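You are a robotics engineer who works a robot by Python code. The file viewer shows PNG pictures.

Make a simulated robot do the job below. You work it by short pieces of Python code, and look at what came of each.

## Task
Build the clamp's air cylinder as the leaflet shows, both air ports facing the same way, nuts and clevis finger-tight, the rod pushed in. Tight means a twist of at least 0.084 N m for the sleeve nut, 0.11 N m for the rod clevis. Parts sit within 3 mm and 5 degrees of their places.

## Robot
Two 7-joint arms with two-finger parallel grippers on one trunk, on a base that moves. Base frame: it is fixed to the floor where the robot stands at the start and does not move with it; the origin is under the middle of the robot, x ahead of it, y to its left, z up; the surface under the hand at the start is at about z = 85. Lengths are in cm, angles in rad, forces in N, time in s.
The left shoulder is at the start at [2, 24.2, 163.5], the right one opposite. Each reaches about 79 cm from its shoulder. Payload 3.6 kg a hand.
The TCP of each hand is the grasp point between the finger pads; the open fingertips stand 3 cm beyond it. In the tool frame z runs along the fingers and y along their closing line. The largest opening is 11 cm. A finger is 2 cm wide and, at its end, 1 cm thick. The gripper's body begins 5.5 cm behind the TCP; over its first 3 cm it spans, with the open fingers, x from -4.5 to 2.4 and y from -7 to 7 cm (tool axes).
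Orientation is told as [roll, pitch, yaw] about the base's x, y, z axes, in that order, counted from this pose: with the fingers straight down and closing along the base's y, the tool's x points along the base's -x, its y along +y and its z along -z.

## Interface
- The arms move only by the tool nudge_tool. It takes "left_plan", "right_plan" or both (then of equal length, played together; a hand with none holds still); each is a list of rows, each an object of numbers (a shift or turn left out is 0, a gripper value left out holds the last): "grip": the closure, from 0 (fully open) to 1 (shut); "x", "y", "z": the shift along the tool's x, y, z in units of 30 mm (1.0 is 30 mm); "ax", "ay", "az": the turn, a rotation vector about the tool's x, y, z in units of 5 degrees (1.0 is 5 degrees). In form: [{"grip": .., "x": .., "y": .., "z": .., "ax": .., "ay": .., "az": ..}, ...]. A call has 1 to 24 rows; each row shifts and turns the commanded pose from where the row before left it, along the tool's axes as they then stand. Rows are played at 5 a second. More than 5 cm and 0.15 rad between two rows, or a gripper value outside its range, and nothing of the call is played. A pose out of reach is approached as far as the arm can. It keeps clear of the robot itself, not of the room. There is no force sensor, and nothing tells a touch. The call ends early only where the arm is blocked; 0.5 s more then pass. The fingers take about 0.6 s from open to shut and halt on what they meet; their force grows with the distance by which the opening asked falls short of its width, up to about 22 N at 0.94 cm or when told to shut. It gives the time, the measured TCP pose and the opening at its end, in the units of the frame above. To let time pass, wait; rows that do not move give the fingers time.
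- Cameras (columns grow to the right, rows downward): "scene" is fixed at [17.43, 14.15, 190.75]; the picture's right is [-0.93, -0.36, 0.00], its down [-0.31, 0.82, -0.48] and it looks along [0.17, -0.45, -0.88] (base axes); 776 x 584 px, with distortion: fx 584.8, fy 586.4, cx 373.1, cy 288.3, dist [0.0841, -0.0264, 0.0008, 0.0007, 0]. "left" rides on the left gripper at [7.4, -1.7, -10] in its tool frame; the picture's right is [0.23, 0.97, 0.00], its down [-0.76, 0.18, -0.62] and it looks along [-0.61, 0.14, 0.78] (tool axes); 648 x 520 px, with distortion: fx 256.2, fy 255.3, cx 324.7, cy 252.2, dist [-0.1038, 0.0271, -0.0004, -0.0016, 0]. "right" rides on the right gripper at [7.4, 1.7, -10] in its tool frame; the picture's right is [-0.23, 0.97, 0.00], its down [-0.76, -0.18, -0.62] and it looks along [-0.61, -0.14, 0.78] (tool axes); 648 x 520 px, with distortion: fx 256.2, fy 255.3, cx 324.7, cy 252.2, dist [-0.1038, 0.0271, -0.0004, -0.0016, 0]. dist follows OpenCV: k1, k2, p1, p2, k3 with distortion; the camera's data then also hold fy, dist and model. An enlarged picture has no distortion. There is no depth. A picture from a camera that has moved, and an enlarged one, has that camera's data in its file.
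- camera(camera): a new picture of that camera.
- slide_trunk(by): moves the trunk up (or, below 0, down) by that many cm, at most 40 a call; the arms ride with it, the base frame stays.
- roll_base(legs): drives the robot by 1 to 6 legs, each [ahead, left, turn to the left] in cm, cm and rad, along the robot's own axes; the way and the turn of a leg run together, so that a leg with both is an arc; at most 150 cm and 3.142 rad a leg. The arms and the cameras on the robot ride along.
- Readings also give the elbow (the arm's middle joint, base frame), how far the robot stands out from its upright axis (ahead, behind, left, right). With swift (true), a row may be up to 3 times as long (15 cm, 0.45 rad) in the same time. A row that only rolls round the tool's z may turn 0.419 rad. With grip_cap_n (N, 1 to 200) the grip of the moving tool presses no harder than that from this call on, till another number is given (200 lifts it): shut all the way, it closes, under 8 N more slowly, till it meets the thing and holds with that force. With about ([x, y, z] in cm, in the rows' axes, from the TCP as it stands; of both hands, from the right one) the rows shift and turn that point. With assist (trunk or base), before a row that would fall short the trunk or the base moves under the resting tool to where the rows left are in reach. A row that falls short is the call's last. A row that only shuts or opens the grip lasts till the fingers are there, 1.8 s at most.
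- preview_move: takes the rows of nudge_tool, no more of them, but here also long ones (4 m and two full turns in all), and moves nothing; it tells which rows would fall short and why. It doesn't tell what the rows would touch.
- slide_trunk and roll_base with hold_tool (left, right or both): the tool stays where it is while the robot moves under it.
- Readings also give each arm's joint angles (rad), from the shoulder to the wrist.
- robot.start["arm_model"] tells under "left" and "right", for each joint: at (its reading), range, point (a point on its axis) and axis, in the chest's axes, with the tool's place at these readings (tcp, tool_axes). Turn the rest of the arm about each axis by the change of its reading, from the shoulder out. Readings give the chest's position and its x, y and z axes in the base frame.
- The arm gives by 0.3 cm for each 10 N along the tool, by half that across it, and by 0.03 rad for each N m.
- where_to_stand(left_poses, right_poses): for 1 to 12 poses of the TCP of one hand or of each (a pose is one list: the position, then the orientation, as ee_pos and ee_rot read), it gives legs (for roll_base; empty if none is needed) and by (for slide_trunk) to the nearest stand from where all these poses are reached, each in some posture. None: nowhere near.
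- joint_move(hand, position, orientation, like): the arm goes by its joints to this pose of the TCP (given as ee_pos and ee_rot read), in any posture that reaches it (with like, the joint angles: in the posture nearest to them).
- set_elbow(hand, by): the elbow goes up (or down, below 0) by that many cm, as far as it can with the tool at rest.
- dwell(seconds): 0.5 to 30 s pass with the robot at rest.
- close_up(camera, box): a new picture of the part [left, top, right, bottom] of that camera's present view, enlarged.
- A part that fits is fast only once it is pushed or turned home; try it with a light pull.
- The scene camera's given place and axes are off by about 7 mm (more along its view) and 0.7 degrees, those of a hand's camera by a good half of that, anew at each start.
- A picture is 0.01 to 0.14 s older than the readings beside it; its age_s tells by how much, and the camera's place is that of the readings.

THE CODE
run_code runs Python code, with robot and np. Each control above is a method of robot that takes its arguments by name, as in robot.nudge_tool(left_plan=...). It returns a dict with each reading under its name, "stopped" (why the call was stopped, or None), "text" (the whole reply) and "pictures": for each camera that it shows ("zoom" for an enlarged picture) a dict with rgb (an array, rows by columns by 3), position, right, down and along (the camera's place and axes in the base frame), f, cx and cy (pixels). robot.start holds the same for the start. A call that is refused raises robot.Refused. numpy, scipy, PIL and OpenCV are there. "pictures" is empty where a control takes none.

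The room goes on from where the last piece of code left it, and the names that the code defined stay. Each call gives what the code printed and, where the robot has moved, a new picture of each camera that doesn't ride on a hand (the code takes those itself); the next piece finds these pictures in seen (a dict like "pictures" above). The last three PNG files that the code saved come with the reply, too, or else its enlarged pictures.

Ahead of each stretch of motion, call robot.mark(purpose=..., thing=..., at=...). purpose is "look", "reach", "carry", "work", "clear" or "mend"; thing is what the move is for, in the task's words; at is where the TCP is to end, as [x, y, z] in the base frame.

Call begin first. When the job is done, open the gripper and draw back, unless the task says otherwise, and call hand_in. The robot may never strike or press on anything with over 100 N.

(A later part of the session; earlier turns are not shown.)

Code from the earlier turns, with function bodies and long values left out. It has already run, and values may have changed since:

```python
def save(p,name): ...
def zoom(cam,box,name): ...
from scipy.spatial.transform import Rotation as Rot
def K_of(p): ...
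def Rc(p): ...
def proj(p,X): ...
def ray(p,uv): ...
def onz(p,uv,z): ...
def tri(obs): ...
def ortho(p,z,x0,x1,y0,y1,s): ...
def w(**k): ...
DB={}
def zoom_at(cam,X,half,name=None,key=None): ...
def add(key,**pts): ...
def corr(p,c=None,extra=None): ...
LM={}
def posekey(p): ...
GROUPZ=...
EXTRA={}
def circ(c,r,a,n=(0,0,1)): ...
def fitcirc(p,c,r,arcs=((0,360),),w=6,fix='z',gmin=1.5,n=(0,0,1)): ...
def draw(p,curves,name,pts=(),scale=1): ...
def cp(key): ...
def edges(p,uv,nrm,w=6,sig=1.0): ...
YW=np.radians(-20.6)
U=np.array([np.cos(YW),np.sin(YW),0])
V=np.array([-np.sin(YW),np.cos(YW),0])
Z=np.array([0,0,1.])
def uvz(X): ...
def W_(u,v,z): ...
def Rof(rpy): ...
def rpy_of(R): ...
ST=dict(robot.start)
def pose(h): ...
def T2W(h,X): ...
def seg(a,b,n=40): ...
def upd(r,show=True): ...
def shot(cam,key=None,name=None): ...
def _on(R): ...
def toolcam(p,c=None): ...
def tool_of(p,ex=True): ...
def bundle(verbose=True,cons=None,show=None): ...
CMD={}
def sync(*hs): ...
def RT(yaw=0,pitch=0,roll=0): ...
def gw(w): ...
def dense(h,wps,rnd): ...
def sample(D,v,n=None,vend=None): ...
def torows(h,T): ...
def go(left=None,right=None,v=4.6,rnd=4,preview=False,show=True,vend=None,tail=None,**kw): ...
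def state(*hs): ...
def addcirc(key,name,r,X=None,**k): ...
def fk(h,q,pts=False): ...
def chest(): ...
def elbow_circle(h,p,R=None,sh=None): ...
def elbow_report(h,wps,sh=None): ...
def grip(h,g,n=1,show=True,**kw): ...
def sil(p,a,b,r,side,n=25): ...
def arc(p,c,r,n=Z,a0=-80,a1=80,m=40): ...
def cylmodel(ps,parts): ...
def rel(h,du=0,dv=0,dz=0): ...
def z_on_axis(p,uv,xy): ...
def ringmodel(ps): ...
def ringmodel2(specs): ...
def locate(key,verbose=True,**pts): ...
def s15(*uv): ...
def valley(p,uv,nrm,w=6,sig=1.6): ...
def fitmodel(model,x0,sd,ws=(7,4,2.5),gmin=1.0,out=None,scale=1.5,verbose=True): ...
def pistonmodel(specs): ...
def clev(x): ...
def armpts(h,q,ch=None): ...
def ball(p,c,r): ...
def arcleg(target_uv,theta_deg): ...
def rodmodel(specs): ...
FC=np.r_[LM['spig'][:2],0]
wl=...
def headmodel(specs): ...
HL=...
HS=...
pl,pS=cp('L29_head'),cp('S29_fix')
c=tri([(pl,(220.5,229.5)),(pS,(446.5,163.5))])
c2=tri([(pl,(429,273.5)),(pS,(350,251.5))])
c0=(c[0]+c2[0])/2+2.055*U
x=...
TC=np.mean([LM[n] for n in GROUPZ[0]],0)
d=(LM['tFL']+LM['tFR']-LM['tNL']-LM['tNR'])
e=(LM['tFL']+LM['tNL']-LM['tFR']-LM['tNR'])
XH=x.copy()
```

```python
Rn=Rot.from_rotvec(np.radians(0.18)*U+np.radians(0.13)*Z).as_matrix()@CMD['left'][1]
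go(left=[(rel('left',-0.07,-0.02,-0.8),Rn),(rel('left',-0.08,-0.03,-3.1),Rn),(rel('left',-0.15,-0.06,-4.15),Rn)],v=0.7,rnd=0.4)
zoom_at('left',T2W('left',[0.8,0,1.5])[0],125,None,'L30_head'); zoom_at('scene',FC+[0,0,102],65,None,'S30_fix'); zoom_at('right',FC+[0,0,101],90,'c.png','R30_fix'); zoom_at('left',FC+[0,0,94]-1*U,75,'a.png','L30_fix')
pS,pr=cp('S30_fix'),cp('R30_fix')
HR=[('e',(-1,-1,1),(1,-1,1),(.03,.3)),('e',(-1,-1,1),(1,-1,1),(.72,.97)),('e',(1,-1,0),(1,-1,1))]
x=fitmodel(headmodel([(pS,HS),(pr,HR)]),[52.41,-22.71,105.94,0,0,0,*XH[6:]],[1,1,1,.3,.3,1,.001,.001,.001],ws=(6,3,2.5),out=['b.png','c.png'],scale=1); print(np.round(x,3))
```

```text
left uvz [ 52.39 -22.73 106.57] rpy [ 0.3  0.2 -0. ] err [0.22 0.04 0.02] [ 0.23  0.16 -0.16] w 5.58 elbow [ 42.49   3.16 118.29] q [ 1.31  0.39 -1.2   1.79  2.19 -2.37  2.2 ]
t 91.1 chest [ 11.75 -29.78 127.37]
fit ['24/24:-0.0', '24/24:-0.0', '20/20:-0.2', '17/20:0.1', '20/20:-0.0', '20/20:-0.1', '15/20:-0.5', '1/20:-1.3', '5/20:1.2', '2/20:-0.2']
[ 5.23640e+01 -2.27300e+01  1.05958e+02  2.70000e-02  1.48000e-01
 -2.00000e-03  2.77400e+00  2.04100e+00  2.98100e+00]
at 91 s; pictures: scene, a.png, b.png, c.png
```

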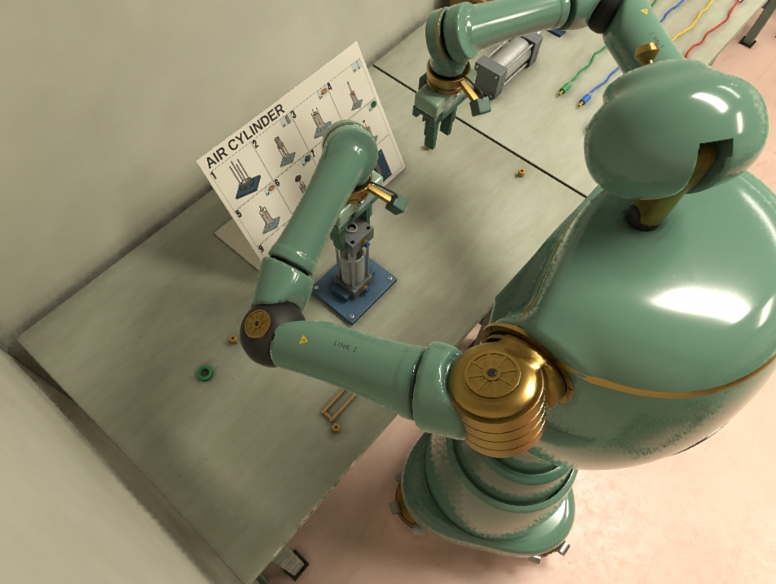

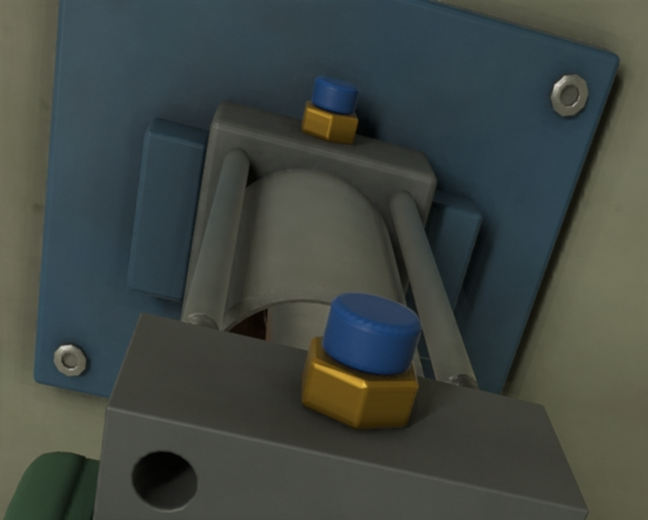

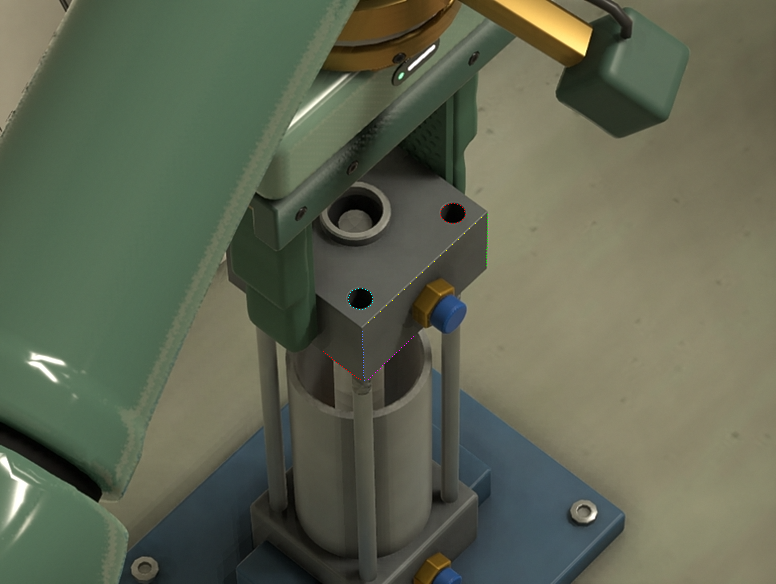

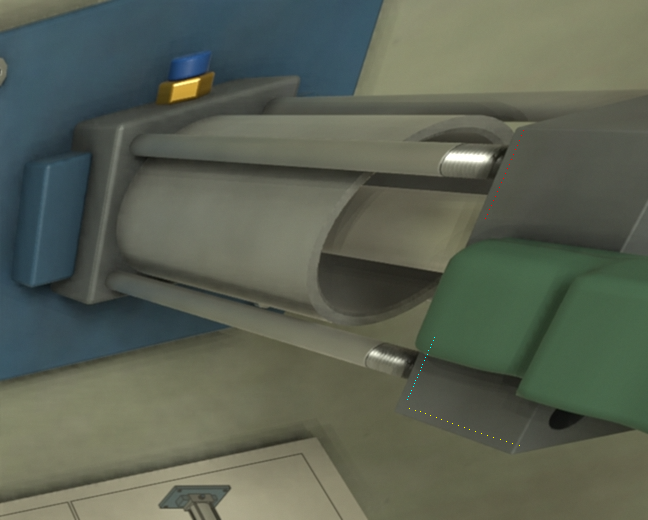

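```python
locate('L30_fix',bFR=(70.5,361),bNL=(569,95))
pl=cp('L30_head')
x=fitmodel(headmodel([(pl,HL),(pS,HS)]),[52.38,-22.72,105.95,0,0,0,*XH[6:]],[1,1,1,3,3,3,.001,.001,.001],ws=(7,3,2.5)); print(np.round(x,3))
d=np.array([52.405,-22.71])-x[:2]; print(d); assert np.abs(d).max()<0.12
go(left=[(rel('left',d[0],d[1],-0.25),None),(rel('left',d[0],d[1],-1.6),None)],v=0.35,rnd=0.2)
zoom_at('scene',FC+[0,0,102],65,None,'S31_fix'); zoom_at('right',FC+[0,0,101],90,'c.png','R31_fix')
x=fitmodel(headmodel([(cp('S31_fix'),HS)]),[52.4,-22.71,104.35,0,0,0,*XH[6:]],[.05,.05,1,.3,.3,1,.001,.001,.001],ws=(8,3,2.5),out=['b.png'],scale=1); print(np.round(x,3))
```

```text
L30_fix extra [-0.0002  0.0001  0.0007  0.0167  0.0101  0.0284] res [-0.7 -0.5  0.6  0.5]
fit ['24/24:0.2', '24/24:-0.1', '24/24:-0.2', '24/24:-0.2', '20/20:0.0', '20/20:-0.2', '17/20:0.0', '19/20:0.2', '20/20:0.7', '20/20:-0.1', '24/24:-0.0', '24/24:0.0', '20/20:-0.9', '17/20:0.6', '20/20:-0.2', '20/20:-0.5', '15/20:-0.8']
[ 52.404 -22.764 105.91    0.124   0.37   -0.107   2.774   2.041   2.981]
[0.0005147  0.05362978]
left uvz [ 52.34 -22.59 105.03] rpy [ 0.3  0.3 -0. ] err [0.18 0.13 0.08] [ 0.22  0.28 -0.16] w 5.58 elbow [ 42.15   3.09 116.58] q [ 1.25  0.38 -1.18  1.78  2.14 -2.39  2.19]
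t 92.7 chest [ 11.83 -29.87 127.53]
fit ['24/24:-0.1', '24/24:-0.0', '20/20:-0.2', '19/20:-0.0', '20/20:-0.0', '20/20:-0.1', '19/20:-0.6']
[ 5.23970e+01 -2.27020e+01  1.04262e+02  4.10000e-02  3.32000e-01
 -7.50000e-02  2.77400e+00  2.04100e+00  2.98100e+00]
at 93 s; pictures: scene, c.png, b.png
```

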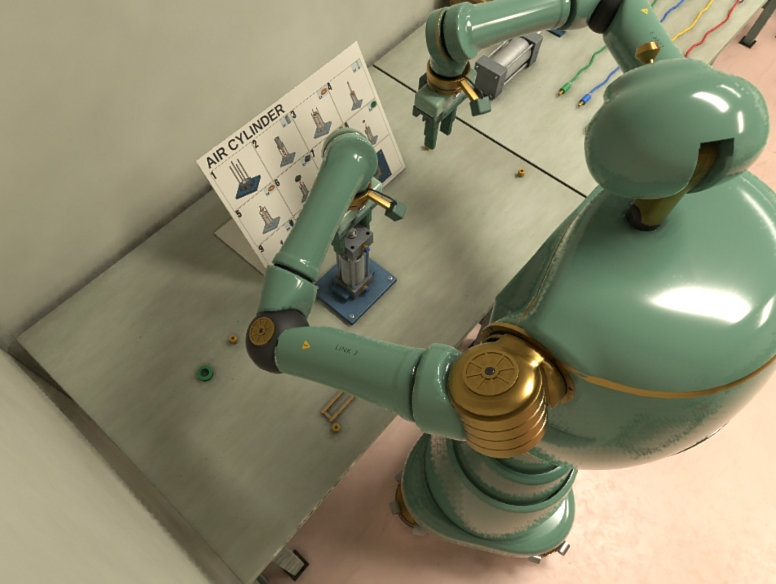

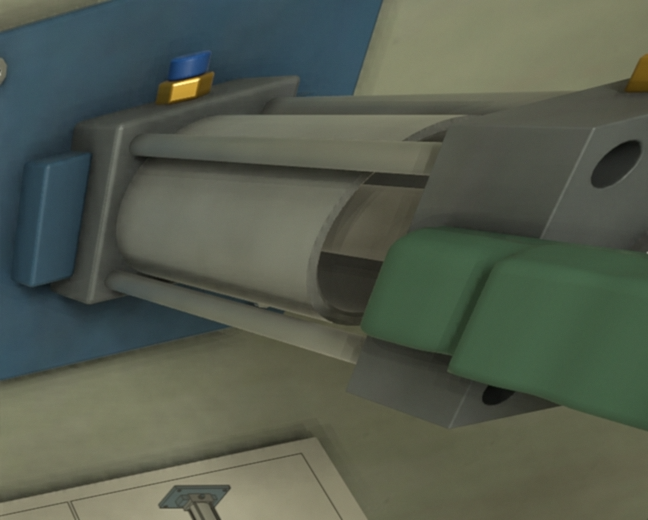

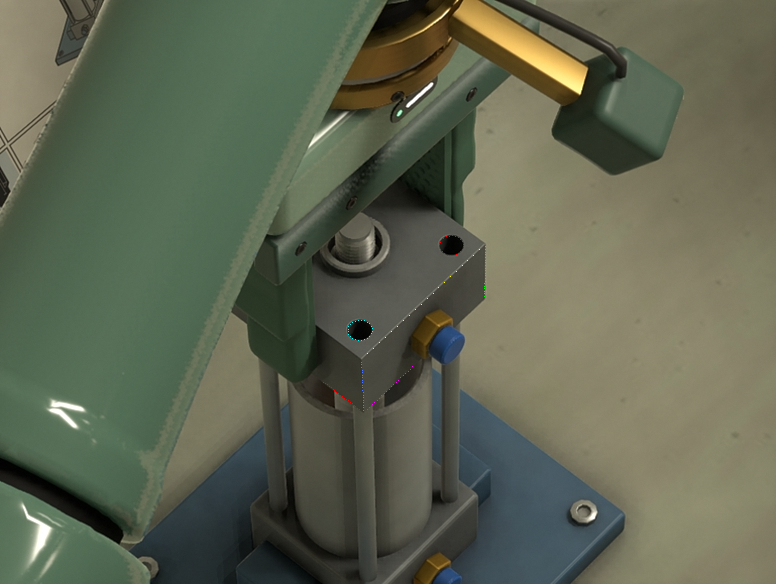

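```python
Rn=Rot.from_rotvec(-np.radians(0.3)*V-np.radians(0.1)*U).as_matrix()@CMD['left'][1]
go(left=[(rel('left',0,0,-3.5),Rn)],v=0.6,vend=4)
zoom_at('scene',FC+[0,0,100],65,None,'S32_fix'); zoom_at('right',FC+[0,0,100],90,'c.png','R32_fix'); zoom_at('left',T2W('left',[0.8,0,1.5])[0],125,'a.png','L32_head')
x=fitmodel(headmodel([(cp('S32_fix'),HS)]),[52.4,-22.71,101.25,0,0,0,*XH[6:]],[.02,.02,1,.3,.3,1,.001,.001,.001],ws=(8,3,2.5),out=['b.png'],scale=1); print(np.round(x,3))
```

```text
left uvz [ 52.4  -22.74 101.96] rpy [ 0.2 -0.3  0. ] err [ 0.23 -0.02  0.51] [ 0.09 -0.02 -0.1 ] w 5.58 elbow [ 41.01   3.21 114.34] q [ 1.16  0.37 -1.16  1.77  2.02 -2.35  2.12]
t 94.9 chest [ 11.62 -29.84 127.45]
fit ['16/24:-0.6', '16/24:0.2', '20/20:-0.2', '18/20:-0.4', '20/20:-0.1', '20/20:-0.3', '18/20:-0.3']
[ 5.24600e+01 -2.27090e+01  1.01121e+02  2.20000e-02 -4.30000e-02
 -9.00000e-03  2.77400e+00  2.04100e+00  2.98100e+00]
at 95 s; pictures: scene, c.png, a.png, b.png
```

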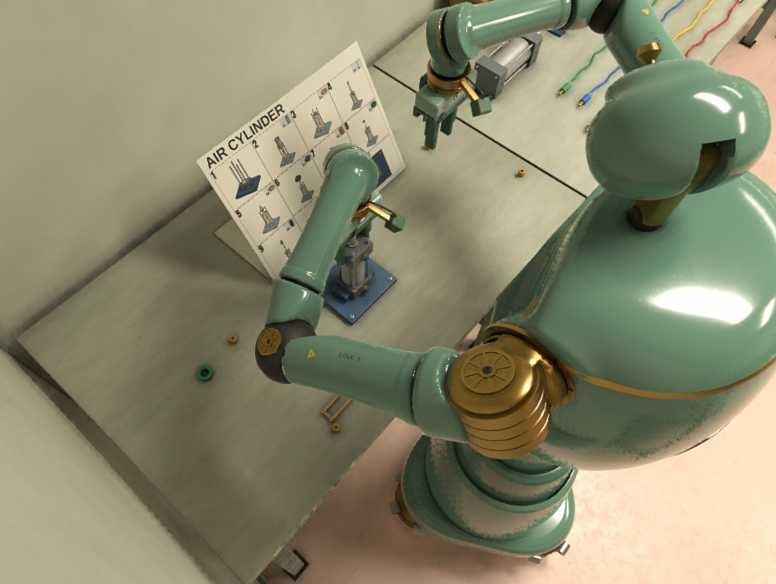

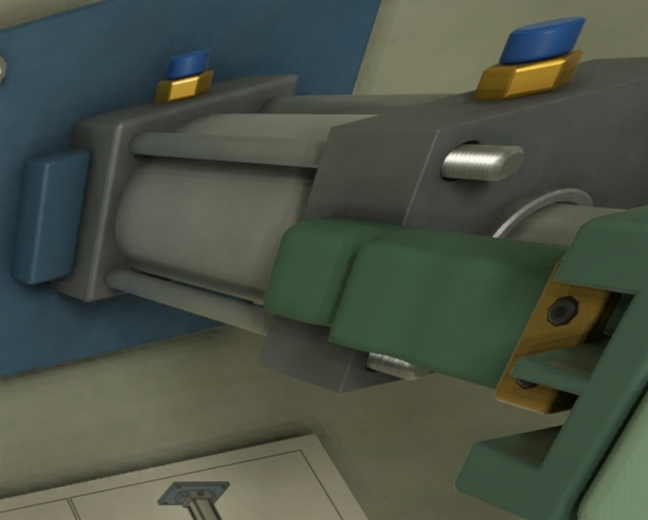

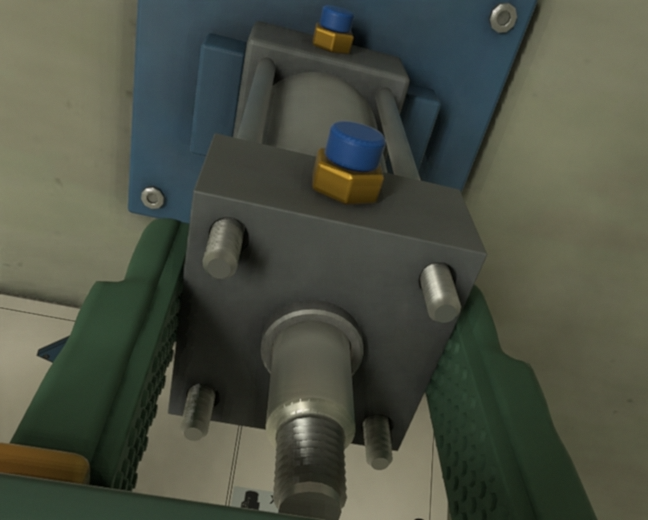

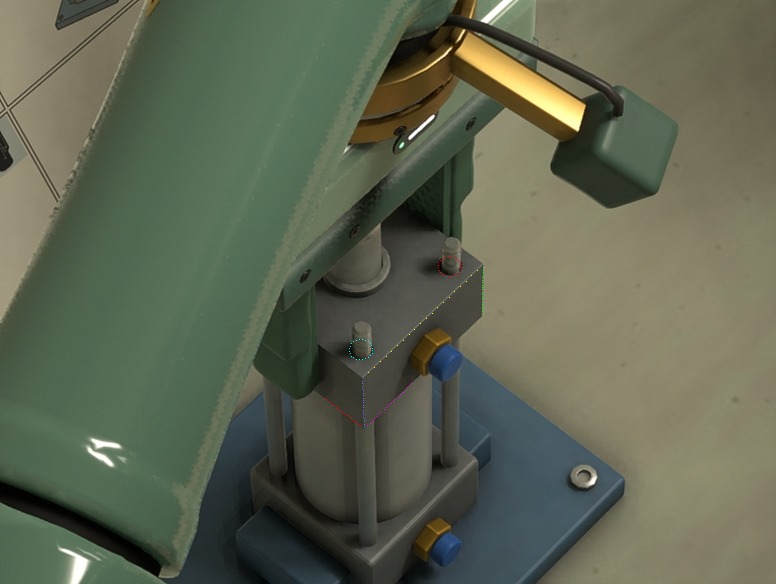

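```python
def on_plane(p,uv,n,d):
    v=ray(p,uv); o=p['position']; return o+v*(d-o@n)/(v@n)
p=toolcam(DB['L0_f-1'])
for xx in (1.0,0.85):
    print(xx,[np.round(on_plane(p,s15(*uv),np.array([1.,0,0]),xx)[1:]+[5.5,0],2).tolist() for uv in ((468,198),(410,187),(360,197),(290,270),(250,315),(215,370),(150,397),(70,393),(0,455))])
p=toolcam(DB['L23_ring'])
print([np.round(on_plane(p,uv,np.array([1.,0,0]),.9)[1:]+[1.75,0],2).tolist() for uv in ((130,192),(112,225),(97,285),(56,291),(35,370),(0,432))])
p=toolcam(DB['L25_ring'])
print([np.round(on_plane(p,uv,np.array([1.,0,0]),.9)[1:]+[1.75,0],2).tolist() for uv in ((118,229),(100,290),(70,360),(43,432))],'gold',np.round(on_plane(p,(12,450),np.array([1.,0,0]),1.15)[1:]+[1.75,0],2))
# nuts: hexagon fits
def hexmodel(specs):
    def m(x):
        c=W_(*x[:3]); a=np.radians(x[3]); af=x[4]; o=[]
        Vx=[c+af/np.sqrt(3)*(np.cos(a+np.pi/6+k*np.pi/3)*U+np.sin(a+np.pi/6+k*np.pi/3)*V) for k in range(7)]
        for p in specs:
            for k in range(6):
                mid=(Vx[k]+Vx[k+1])/2
                o.append((p,np.linspace(Vx[k]*.85+Vx[k+1]*.15,Vx[k]*.15+Vx[k+1]*.85,8)))
        return o
    return m
def hexfrom(p,uvs,z):
    P=np.array([uvz(onz(p,uv,z))[:2] for uv in uvs]); c=P.mean(0); d=P-c; a=np.degrees(np.angle(np.mean(np.exp(6j*np.arctan2(d[:,1],d[:,0]))))/6)
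    return np.round(c,2),'AF %.2f'%(np.linalg.norm(d,axis=1).mean()*np.sqrt(3)),'flat normal %.1f'%((a+30+30)%60-30)
print('nut1',hexfrom(cp('L3_green'),[(121,188),(157,211),(171,250),(152,269),(117,248),(100,207)],86.67))
print('nut2',hexfrom(cp('L1_nut2'),[(278,251),(304,254),(306,280),(281,301),(256,299),(254,275)],86.67))
print('nut4',hexfrom(cp('R1_nut4'),[(302,262),(324,259),(336,278),(326,301),(304,302),(291,282)],86.67))
zoom_at('right',LM['nut3'],54,'a.png','R32_nut3'); zoom_at('right',LM['nut4'],54,'b.png','R32_nut4');
```

```text
1.0 [[-0.46, 2.92], [-0.8, 2.9], [-1.01, 2.64], [-1.03, 1.61], [-1.03, 1.05], [-0.97, 0.43], [-1.14, 0.06], [-1.48, -0.04], [-1.52, -0.68]]
0.85 [[-0.56, 3.2], [-0.91, 3.19], [-1.12, 2.92], [-1.14, 1.87], [-1.14, 1.29], [-1.07, 0.66], [-1.25, 0.29], [-1.6, 0.18], [-1.64, -0.47]]
[[-1.05, 2.84], [-1.14, 1.85], [-1.08, 0.38], [-1.51, 0.09], [-1.42, -1.43], [-1.53, -2.47]]
[[-1.52, 0.08], [-1.46, -1.4], [-1.5, -2.8], [-1.49, -3.95]] gold [-1.66 -4.47]
nut1 (array([61.58,  2.13]), 'AF 1.27', 'flat normal -20.8')
nut2 (array([34.62,  1.48]), 'AF 1.31', 'flat normal 8.7')
nut4 (array([ 43.32, -70.3 ]), 'AF 1.23', 'flat normal -15.0')
at 95 s; pictures: a.png, b.png
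```

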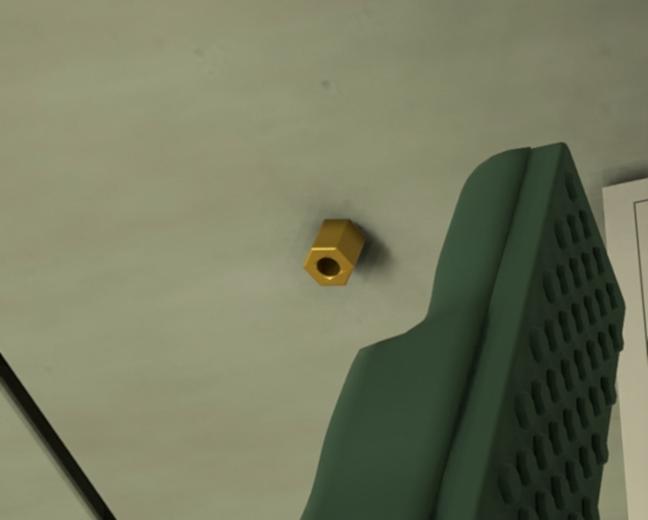

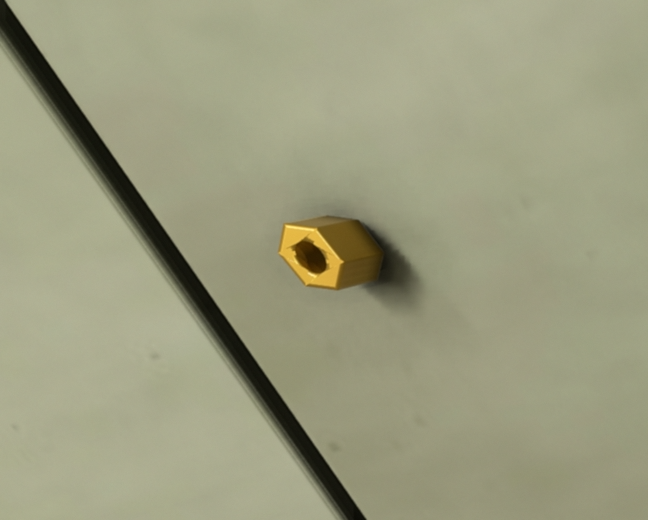

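```python
robot.mark(purpose='clear',thing='cylinder head (front cap)',at=np.round(FC+[0,0,110],1).tolist())
grip('left',gw(7.0),show=False)
N1=LM['nut1'].copy()
robot.mark(purpose='reach',thing='sleeve nut 1',at=np.round(np.r_[N1[:2],88.7],1).tolist())
wl=[(rel('left',0,0,8.8),None),(W_(55,-12,110),RT(3),gw(4)),(np.r_[N1[:2],98.]-0.2*U,RT(9.2),gw(2.6)),(np.r_[N1[:2],92.]-0.2*U,RT(9.2))]
elbow_report('left',wl)
go(left=wl,v=4.2,rnd=2.5)
zoom_at('left',N1,60,'a.png','L33_nut'); zoom_at('scene',FC+[0,0,99],65,'b.png','S33_fix'); zoom_at('right',FC+[0,0,100],90,'c.png','R33_fix');
```

```text
[ 52.17 -22.72 110.25] dist 41.9 r 21.7 centre [ 34.66 -14.84 128.44] max v 4.9 min z 106.8
[ 55. -12. 110.] dist 41.5 r 21.8 centre [ 36.23  -9.04 128.3 ] max v 12.5 min z 106.5
[61.38  2.09 98.  ] dist 49.1 r 17.5 centre [ 39.12  -1.49 121.92] max v 15.8 min z 104.8
[61.38  2.09 92.  ] dist 50.7 r 16.3 centre [ 39.03  -1.51 118.77] max v 14.6 min z 103.4
left uvz [61.46  2.21 92.23] rpy [0.1 0.1 9.4] err [0.08 0.11 0.23] [0.12 0.03 0.17] w 2.57 elbow [ 33.83  10.9  110.  ] q [ 0.85  0.63 -0.7   1.33  1.59 -2.08  1.25]
t 98.8 chest [ 11.76 -29.76 127.46]
at 99 s; pictures: scene, a.png, b.png, c.png
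```

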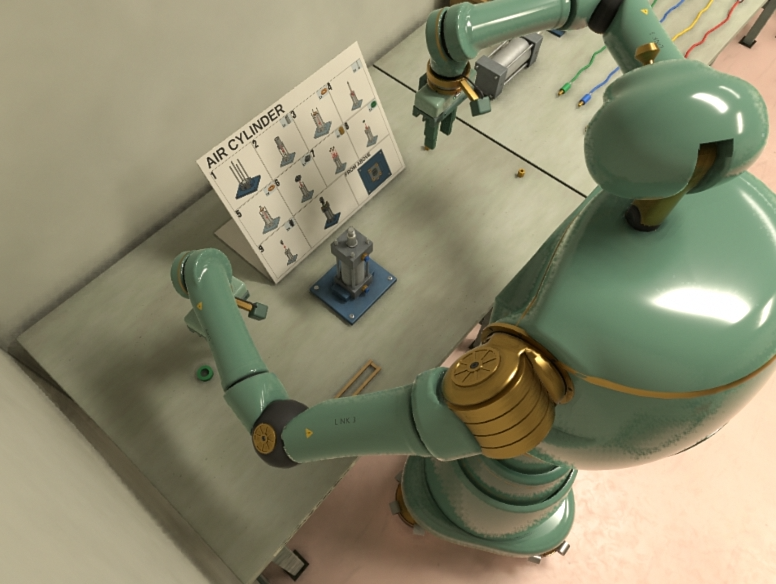

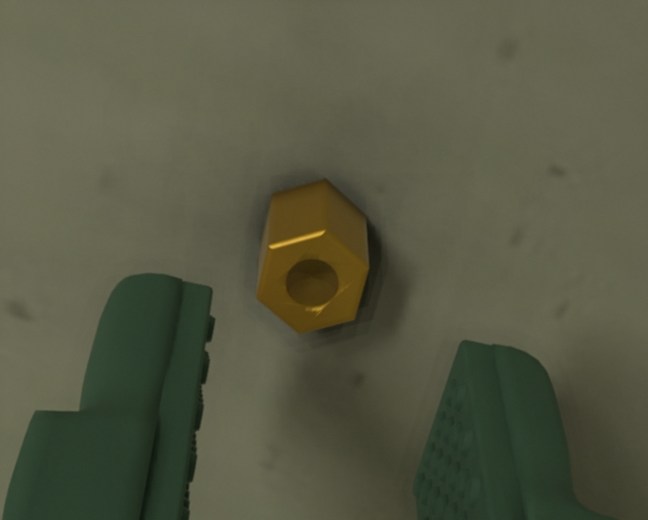

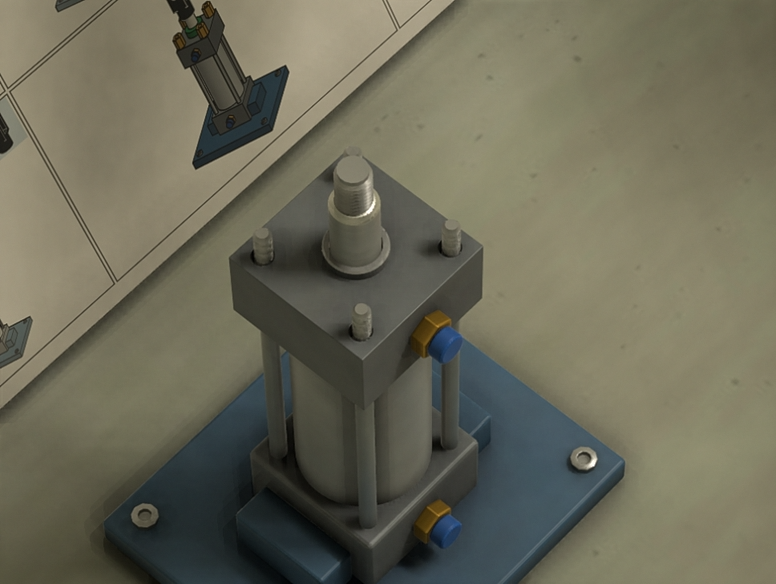

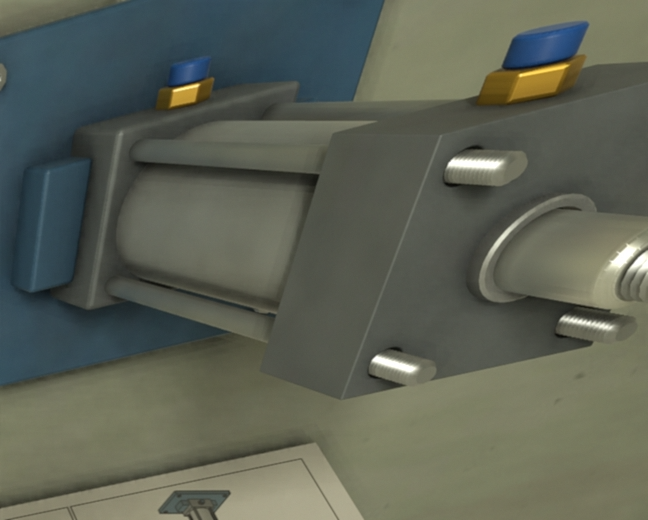

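```python
def nutmodel(specs,tilt=False):
    # x: top centre u,v,z, flat-normal angle, AF, height, hole r, (tilt u, v)
    def m(x):
        c=W_(*x[:3]); a=np.radians(x[3]); af,H,rh=x[4:7]; o=[]
        n=Z+(x[7]*U+x[8]*V if len(x)>7 else 0); n=n/np.linalg.norm(n); e1=U-n*(U@n); e1/=np.linalg.norm(e1); e2=np.cross(n,e1)
        Vx=[c+af/np.sqrt(3)*(np.cos(a-np.pi/6+k*np.pi/3)*e1+np.sin(a-np.pi/6+k*np.pi/3)*e2) for k in range(7)]
        for p,fs in specs:
            if 'h' in fs: o.append((p,circ(c,rh,np.radians(np.arange(0,360,12.)),n)))
            for k in fs.get('t',[]): o.append((p,np.linspace(Vx[k]*.85+Vx[k+1]*.15,Vx[k]*.15+Vx[k+1]*.85,10)))
            for k in fs.get('b',[]): o.append((p,np.linspace(Vx[k]*.85+Vx[k+1]*.15,Vx[k]*.15+Vx[k+1]*.85,10)-H*n))
            for k,t0,t1 in fs.get('v',[]): o.append((p,np.linspace(Vx[k]-t0*H*n,Vx[k]-t1*H*n,10)))
        return o
    return m
def nutfeat(p,x,lim=0.25):
    c=W_(*x[:3]); d=p['position']-c; az=np.degrees(np.arctan2(d@V,d@U)); cs=[np.cos(np.radians(x[3]+60*k-az)) for k in range(6)]
    return dict(h=1,t=[k for k in range(6) if cs[k]<-lim],b=[k for k in range(6) if cs[k]>lim])
p=cp('L33_nut'); c=onz(p,(312.5,282),86.67); x0=[*uvz(c),-20.8,1.28,1.62,0.31]
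x=fitmodel(nutmodel([(p,nutfeat(p,x0))]),x0,[1,1,.02,10,.1,.2,.05],ws=(6,3,2.5),out=['a.png']); t,R=tool_of(DB['L33_nut']); print(np.round(x,3),'tcp',uvz(t),'nut-tcp',uvz(W_(*x[:3])-t)); XN=x.copy()
```

```text
fit ['30/30:0.0', '10/10:-0.1', '10/10:0.2', '10/10:0.1', '10/10:-0.1']
[ 61.477   2.068  86.67  -21.382   1.293   1.562   0.334] tcp [61.5   2.17 92.03] nut-tcp [-0.02 -0.11 -5.36]
at 99 s; pictures: a.png
```

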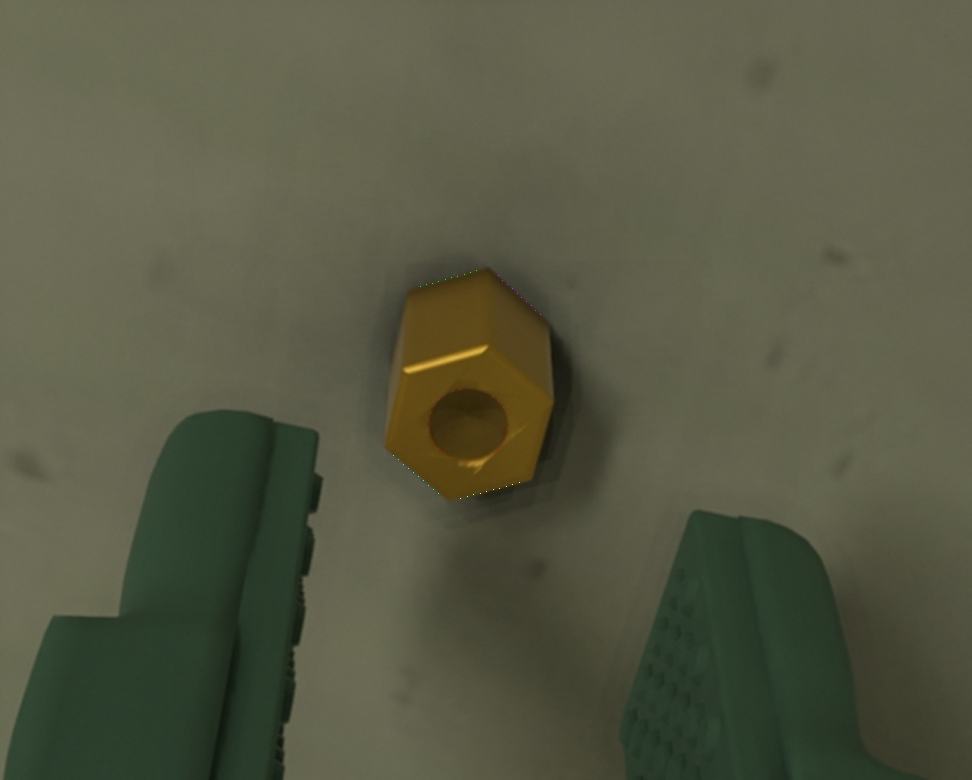

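```python
go(left=[(rel('left',-0.02,-0.11,-3.34),RT(8.6),gw(2.1))],v=1.2,tail={'left':[1.0]})
def nut_in_tool(h,key,z0=2.0,out=None,ang=30.):
    p=zoom_at(h,T2W(h,[0,0,z0+.5])[0],56,None,key); q=toolcam(p)
    F=np.array([U,V,Z]).T@np.diag([-1.,1,-1])     # pretend the tool stands at the origin, pointing down, yaw 0
    q=dict(q,position=F@q['position'],right=F@q['right'],down=F@q['down'],along=F@q['along'])
    x0=[0,0,-z0,ang,1.293,1.58,0.334,0,0]; fs=nutfeat(q,x0,0.4)
    x=fitmodel(nutmodel([(q,fs)]),x0,[.5,.5,.3,10,.002,.005,.002,.02,.02],ws=(9,4,2.5),out=[out],verbose=False)
    print('nut in tool: x %.3f y %.3f top z %.3f ang %.1f tilt %.3f %.3f'%(-x[0],x[1],-x[2],x[3]-30,x[7],x[8])); return x
x=nut_in_tool('left','L34_nut',out='a.png')
```

```text
left uvz [61.54  2.16 88.83] rpy [0.1 0.2 8.8] err [0.18 0.17 0.17] [0.09 0.16 0.2 ] w 1.22 elbow [ 33.78   9.92 108.84] q [ 0.81  0.59 -0.7   1.25  1.49 -1.97  1.15]
t 100.6 chest [ 11.77 -29.76 127.45]
nut in tool: x 0.056 y -0.019 top z 2.106 ang -0.1 tilt -0.009 -0.004
at 101 s; pictures: scene, a.png
```

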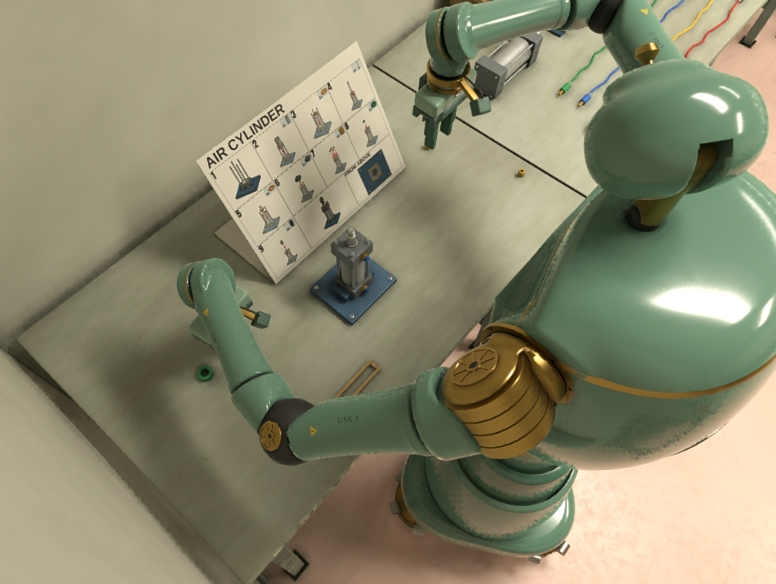

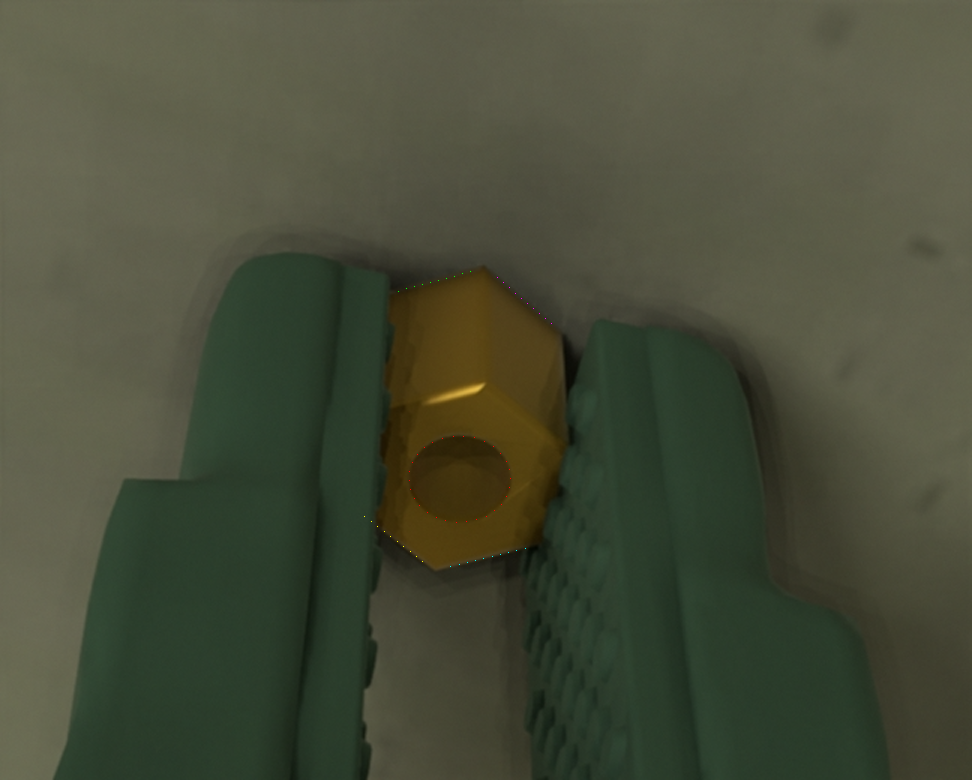

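```python
T=LM['tFL'].copy(); T[2]=0
robot.mark(purpose='carry',thing='sleeve nut 1',at=np.round(T+[0,0,105.9],1).tolist())
off=-0.15*U-0.1*V
wl=[(rel('left',0,0,5),None),(T+W_(4,9,107),RT(35)),(T+W_(1,1.5,108.3)+off,RT(42)),(T+W_(0,0,107.6)+off,RT(42)),(T+W_(0,0,106.5)+off,RT(42))]
go(left=wl,v=4.0,rnd=1.5,preview=True)
go(left=wl,v=4.0,rnd=1.5,vend=4)
zoom_at('left',T+[0,0,103],70,'a.png','L35_nut'); zoom_at('scene',T+[0,0,102],65,'b.png','S35_fix'); zoom_at('right',FC+[0,0,102],90,'c.png','R35_fix');
```

```text
12 rows; every row is in reach
left uvz [ 54.5  -20.72 106.72] rpy [ 0.3 -0.1 42.1] err [0.21 0.03 0.22] [0.29 0.05 0.14] w 1.22 elbow [ 42.18   4.84 120.11] q [ 1.37  0.44 -1.27  1.73  2.15 -2.24  2.77]
t 103.3 chest [ 11.66 -29.76 127.59]
at 103 s; pictures: scene, a.png, b.png, c.png
```

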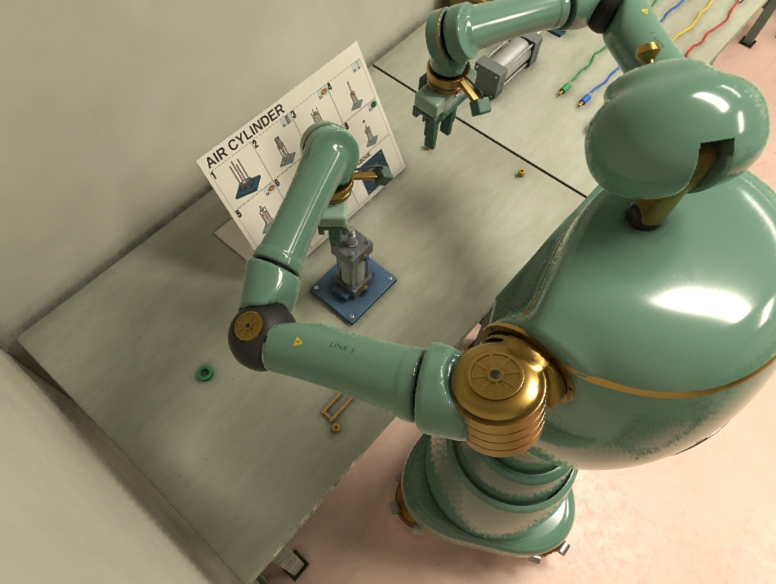

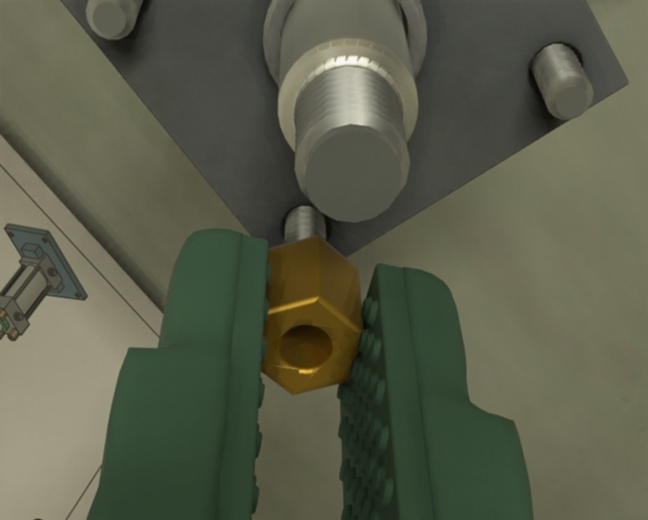

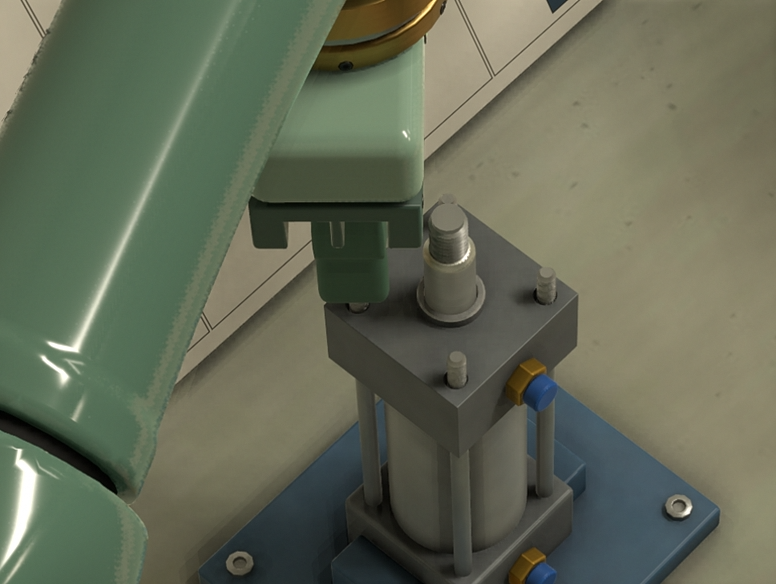

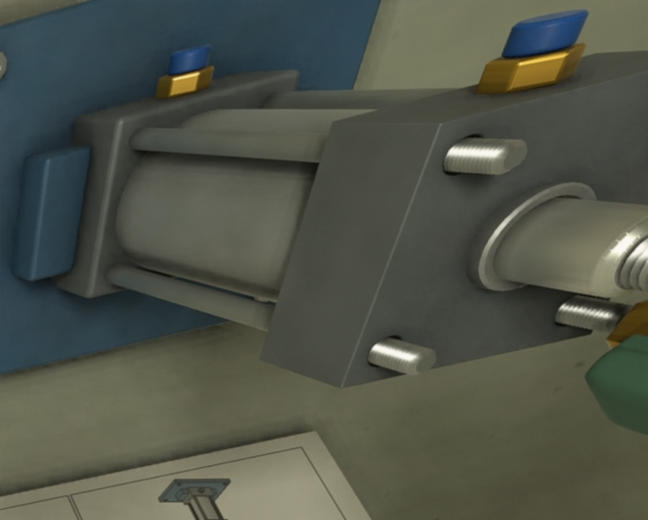

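```python
locate('R33_fix',tNR=(514,164),tFR=(427,372),tFL=(627,328))
pS,pr=cp('S33_fix'),cp('R33_fix')
HS2=[('e',(-1,-1,0),(-1,1,0)),('e',(-1,1,0),(1,1,0)),('e',(1,1,0),(1,-1,0),(.05,.7)),('e',(-1,-1,0),(1,-1,0),(.05,.7)),('e',(-1,-1,0),(-1,-1,1)),('e',(-1,1,0),(-1,1,1)),('e',(1,1,0),(1,1,1)),('e',(-1,1,1),(1,1,1))]
HR2=[('e',(-1,-1,0),(1,-1,0)),('e',(-1,-1,1),(1,-1,1)),('e',(1,-1,0),(1,-1,1)),('e',(1,-1,0),(1,1,0),(.3,.75))]
XH=fitmodel(headmodel([(pS,HS2),(pr,HR2)]),[52.42,-22.71,101.2,0,0,0,*XH[6:]],[1,1,1,.1,.1,1,.001,.001,.001],ws=(6,3,2.5)); print('head',np.round(XH,3))
LM['rod2']=tri([(pS,(352.5,169.5)),(cp('S35_fix'),(447.5,217.5))])[0]*0+onz(pS,(352.5,169.5),105.6); print('rod tip',uvz(LM['rod2']))
def autoloc(key,tips={},edges_=None,out=None,ws=(6,3,2.5)):
    if tips: locate(key,verbose=False,**tips)
    p=DB[key]; e0=EXTRA.get(posekey(p),np.zeros(6)); sg=np.r_[[0.0012]*3,[0.1,0.1,0.06]]
    cur=headmodel([(None,edges_)])(XH)
    def m(e):
        q=corr(p,None,e); return [(q,X) for _,X in cur]+[(q,circ(LM[n],0.2,np.radians(np.arange(0,360,20.)))) for n in tips]
    e=fitmodel(m,e0,sg*3,ws=ws,verbose=False); EXTRA[posekey(p)]=e
    if out: draw(corr(p,None,e),[it[1] for it in m(e)],out,scale=1.5)
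    print(key,'extra',np.round(e,4))
autoloc('L35_nut',dict(tFR=(111,17),tNL=(572,101)),[('e',(1,1,0),(1,-1,0),(.2,.8)),('e',(1,1,0),(-1,1,0),(.15,.95)),('e',(-1,1,0),(-1,-1,0),(.02,.15))],out='a.png')
t,R=tool_of(DB['L35_nut']); x=nut_in_tool('left','L35_n'); nb=t+R@[-x[0],x[1],-x[2]+1.58]; print('nut bottom',uvz(nb),'tip',uvz(LM['tFL']),'tcp',uvz(t))
pS=cp('S35_fix'); print('finger edges in scene',proj(pS,[t+R@[sx,1.35,zz] for sx in(-1,1) for zz in (2.5,)]))
draw(pS,[t+np.r_[seg([-1,1.3,0],[-1,1.3,3]),seg([1,1.3,0],[1,1.3,3])]@R.T],'b.png',scale=1.5)
```

```text
R33_fix extra [-0.0002 -0.0002 -0.0003  0.017   0.0752 -0.0144] res [ 0.6  1.5 -0.6 -0.7  0.1 -0.8]
fit ['20/20:-0.4', '19/20:0.2', '19/20:0.4', '18/20:-0.5', '20/20:0.1', '20/20:-0.2', '20/20:-0.6', '19/20:-0.3', '14/20:-0.2', '13/20:-0.6', '20/20:-0.6', '18/20:1.3']
head [ 5.24380e+01 -2.26710e+01  1.01271e+02 -1.00000e-03 -5.94000e-01
  3.09000e-01  2.79100e+00  2.04100e+00  2.98100e+00]
rod tip [ 52.48 -22.69 105.6 ]
L35_nut extra [ 0.0001  0.0006 -0.0066  0.0331  0.0488  0.0097]
nut in tool: x 0.066 y -0.020 top z 2.099 ang -1.3 tilt -0.001 0.002
nut bottom [ 54.45 -20.65 102.97] tip [ 54.44 -20.65 102.47] tcp [ 54.49 -20.6  106.65]
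finger edges in scene [[318.24066451 288.45160908]
 [385.09174664 287.94398657]]
at 103 s; pictures: a.png, b.png
```

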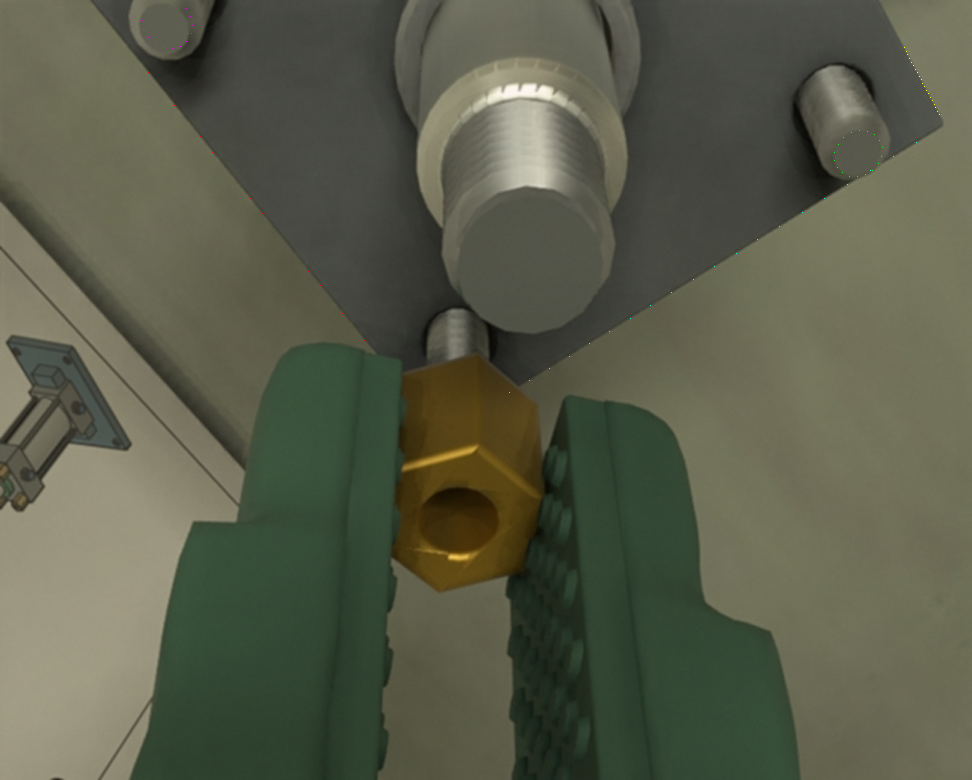

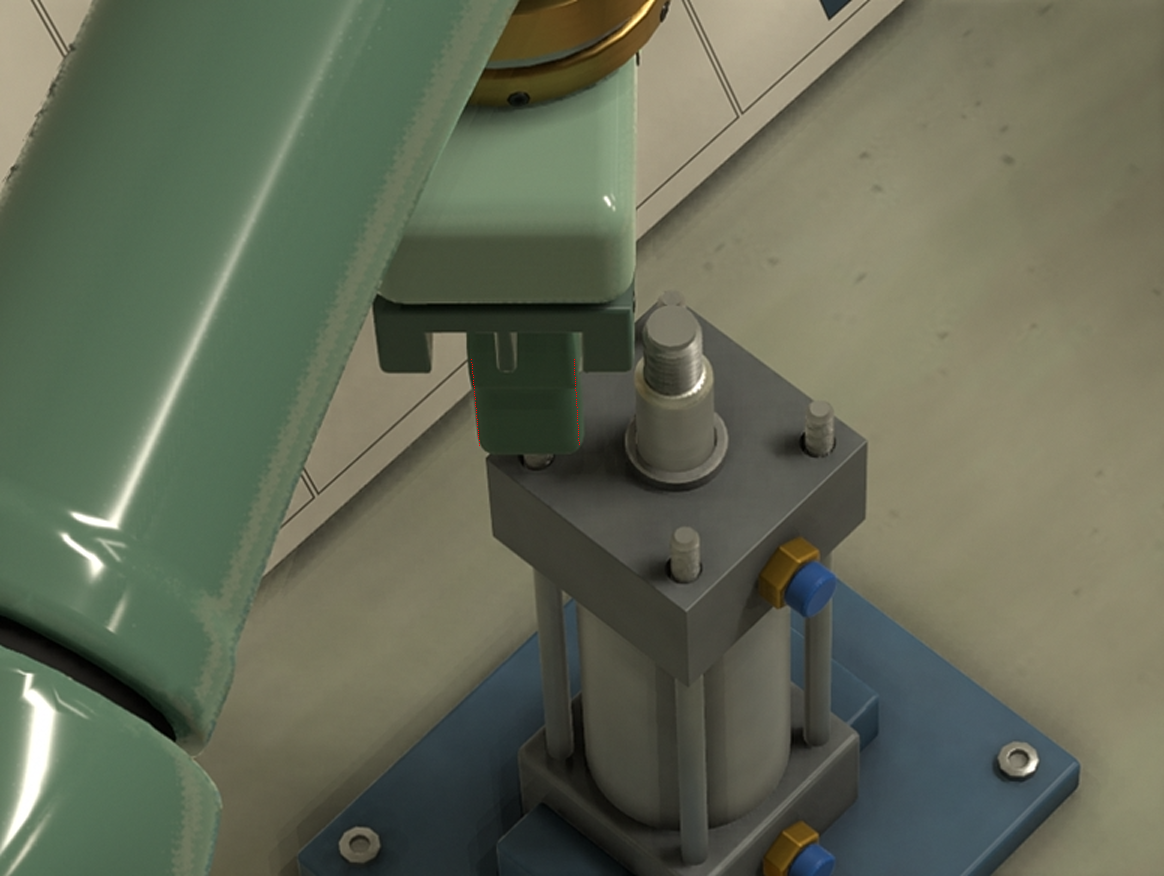

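```python
def zerr(h):
    t=tool_of(shot(h))[0]; m=(t+np.array(ST[h+'_ee_pos']))/2; return uvz(m),uvz(m-CMD[h][0])
print(zerr('left'))
go(left=[(rel('left',-0.01,0,-0.95),None)],v=0.25); print(zerr('left'))
zoom_at('left',T+[0,0,103],70,'a.png','L36_nut'); zoom_at('right',FC+[0,0,102],90,'c.png','R36_fix'); x=nut_in_tool('left','L36_n')
```

```text
(array([ 54.49, -20.66, 106.69]), array([0.2 , 0.09, 0.19]))
left uvz [ 54.58 -20.63 105.75] rpy [ 0.3 -0.1 42. ] err [0.3  0.13 0.2 ] [ 0.36  0.02 -0.03] w 1.22 elbow [ 42.28   4.98 119.02] q [ 1.34  0.44 -1.25  1.73  2.13 -2.26  2.77]
t 104.8 chest [ 11.69 -29.74 127.45]
(array([ 54.55, -20.62, 105.7 ]), array([0.27, 0.13, 0.15]))
nut in tool: x -0.034 y 0.013 top z 2.235 ang -4.4 tilt -0.023 0.126
at 105 s; pictures: scene, a.png, c.png
```

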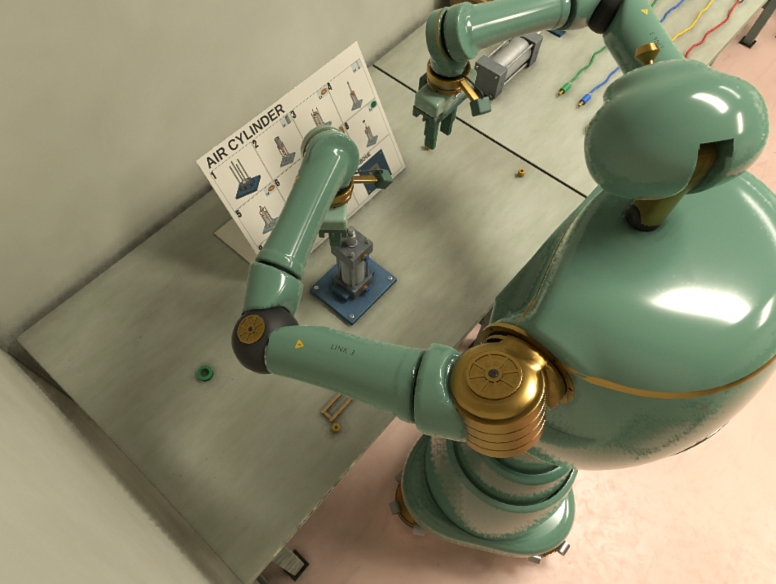

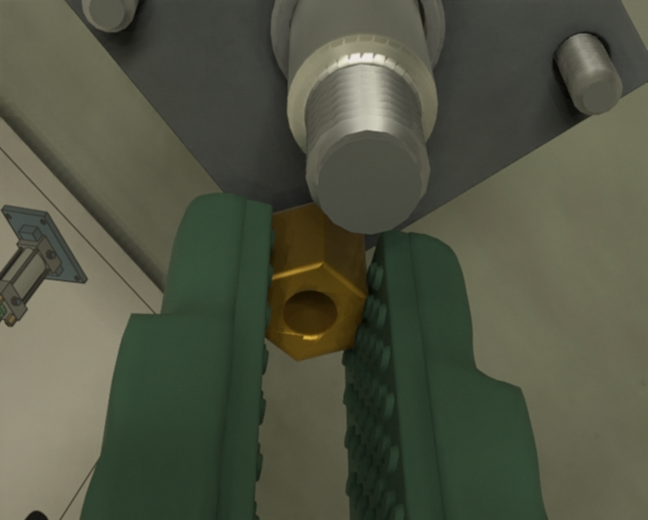

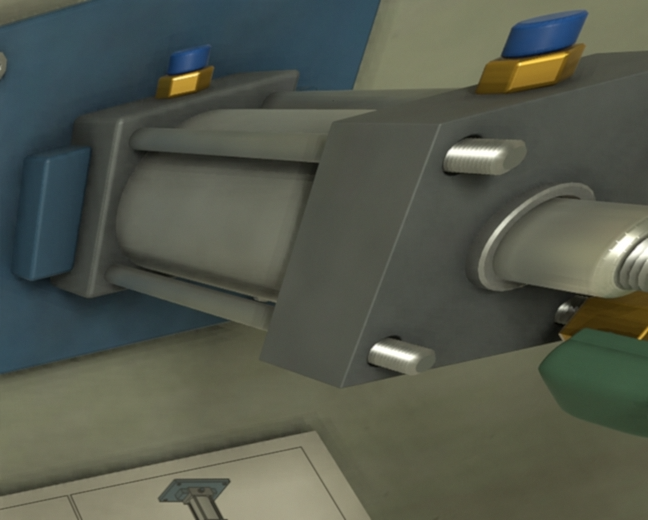

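```python
go(left=[(rel('left',-0.03,-0.02,-0.6),None)],v=0.25); print(zerr('left'))
zoom_at('left',T+[0,0,103],70,'a.png','L37_nut'); zoom_at('right',FC+[0,0,102],90,'c.png','R37_fix');
```

```text
left uvz [ 54.36 -20.74 105.41] rpy [ 0.2 -0.1 42. ] err [0.11 0.04 0.46] [ 0.26 -0.02 -0.03] w 1.22 elbow [ 42.18   4.89 119.03] q [ 1.33  0.44 -1.25  1.73  2.12 -2.25  2.76]
t 106.0 chest [ 11.64 -29.74 127.53]
(array([ 54.44, -20.68, 105.42]), array([0.19, 0.1 , 0.47]))
at 106 s; pictures: scene, a.png, c.png
```

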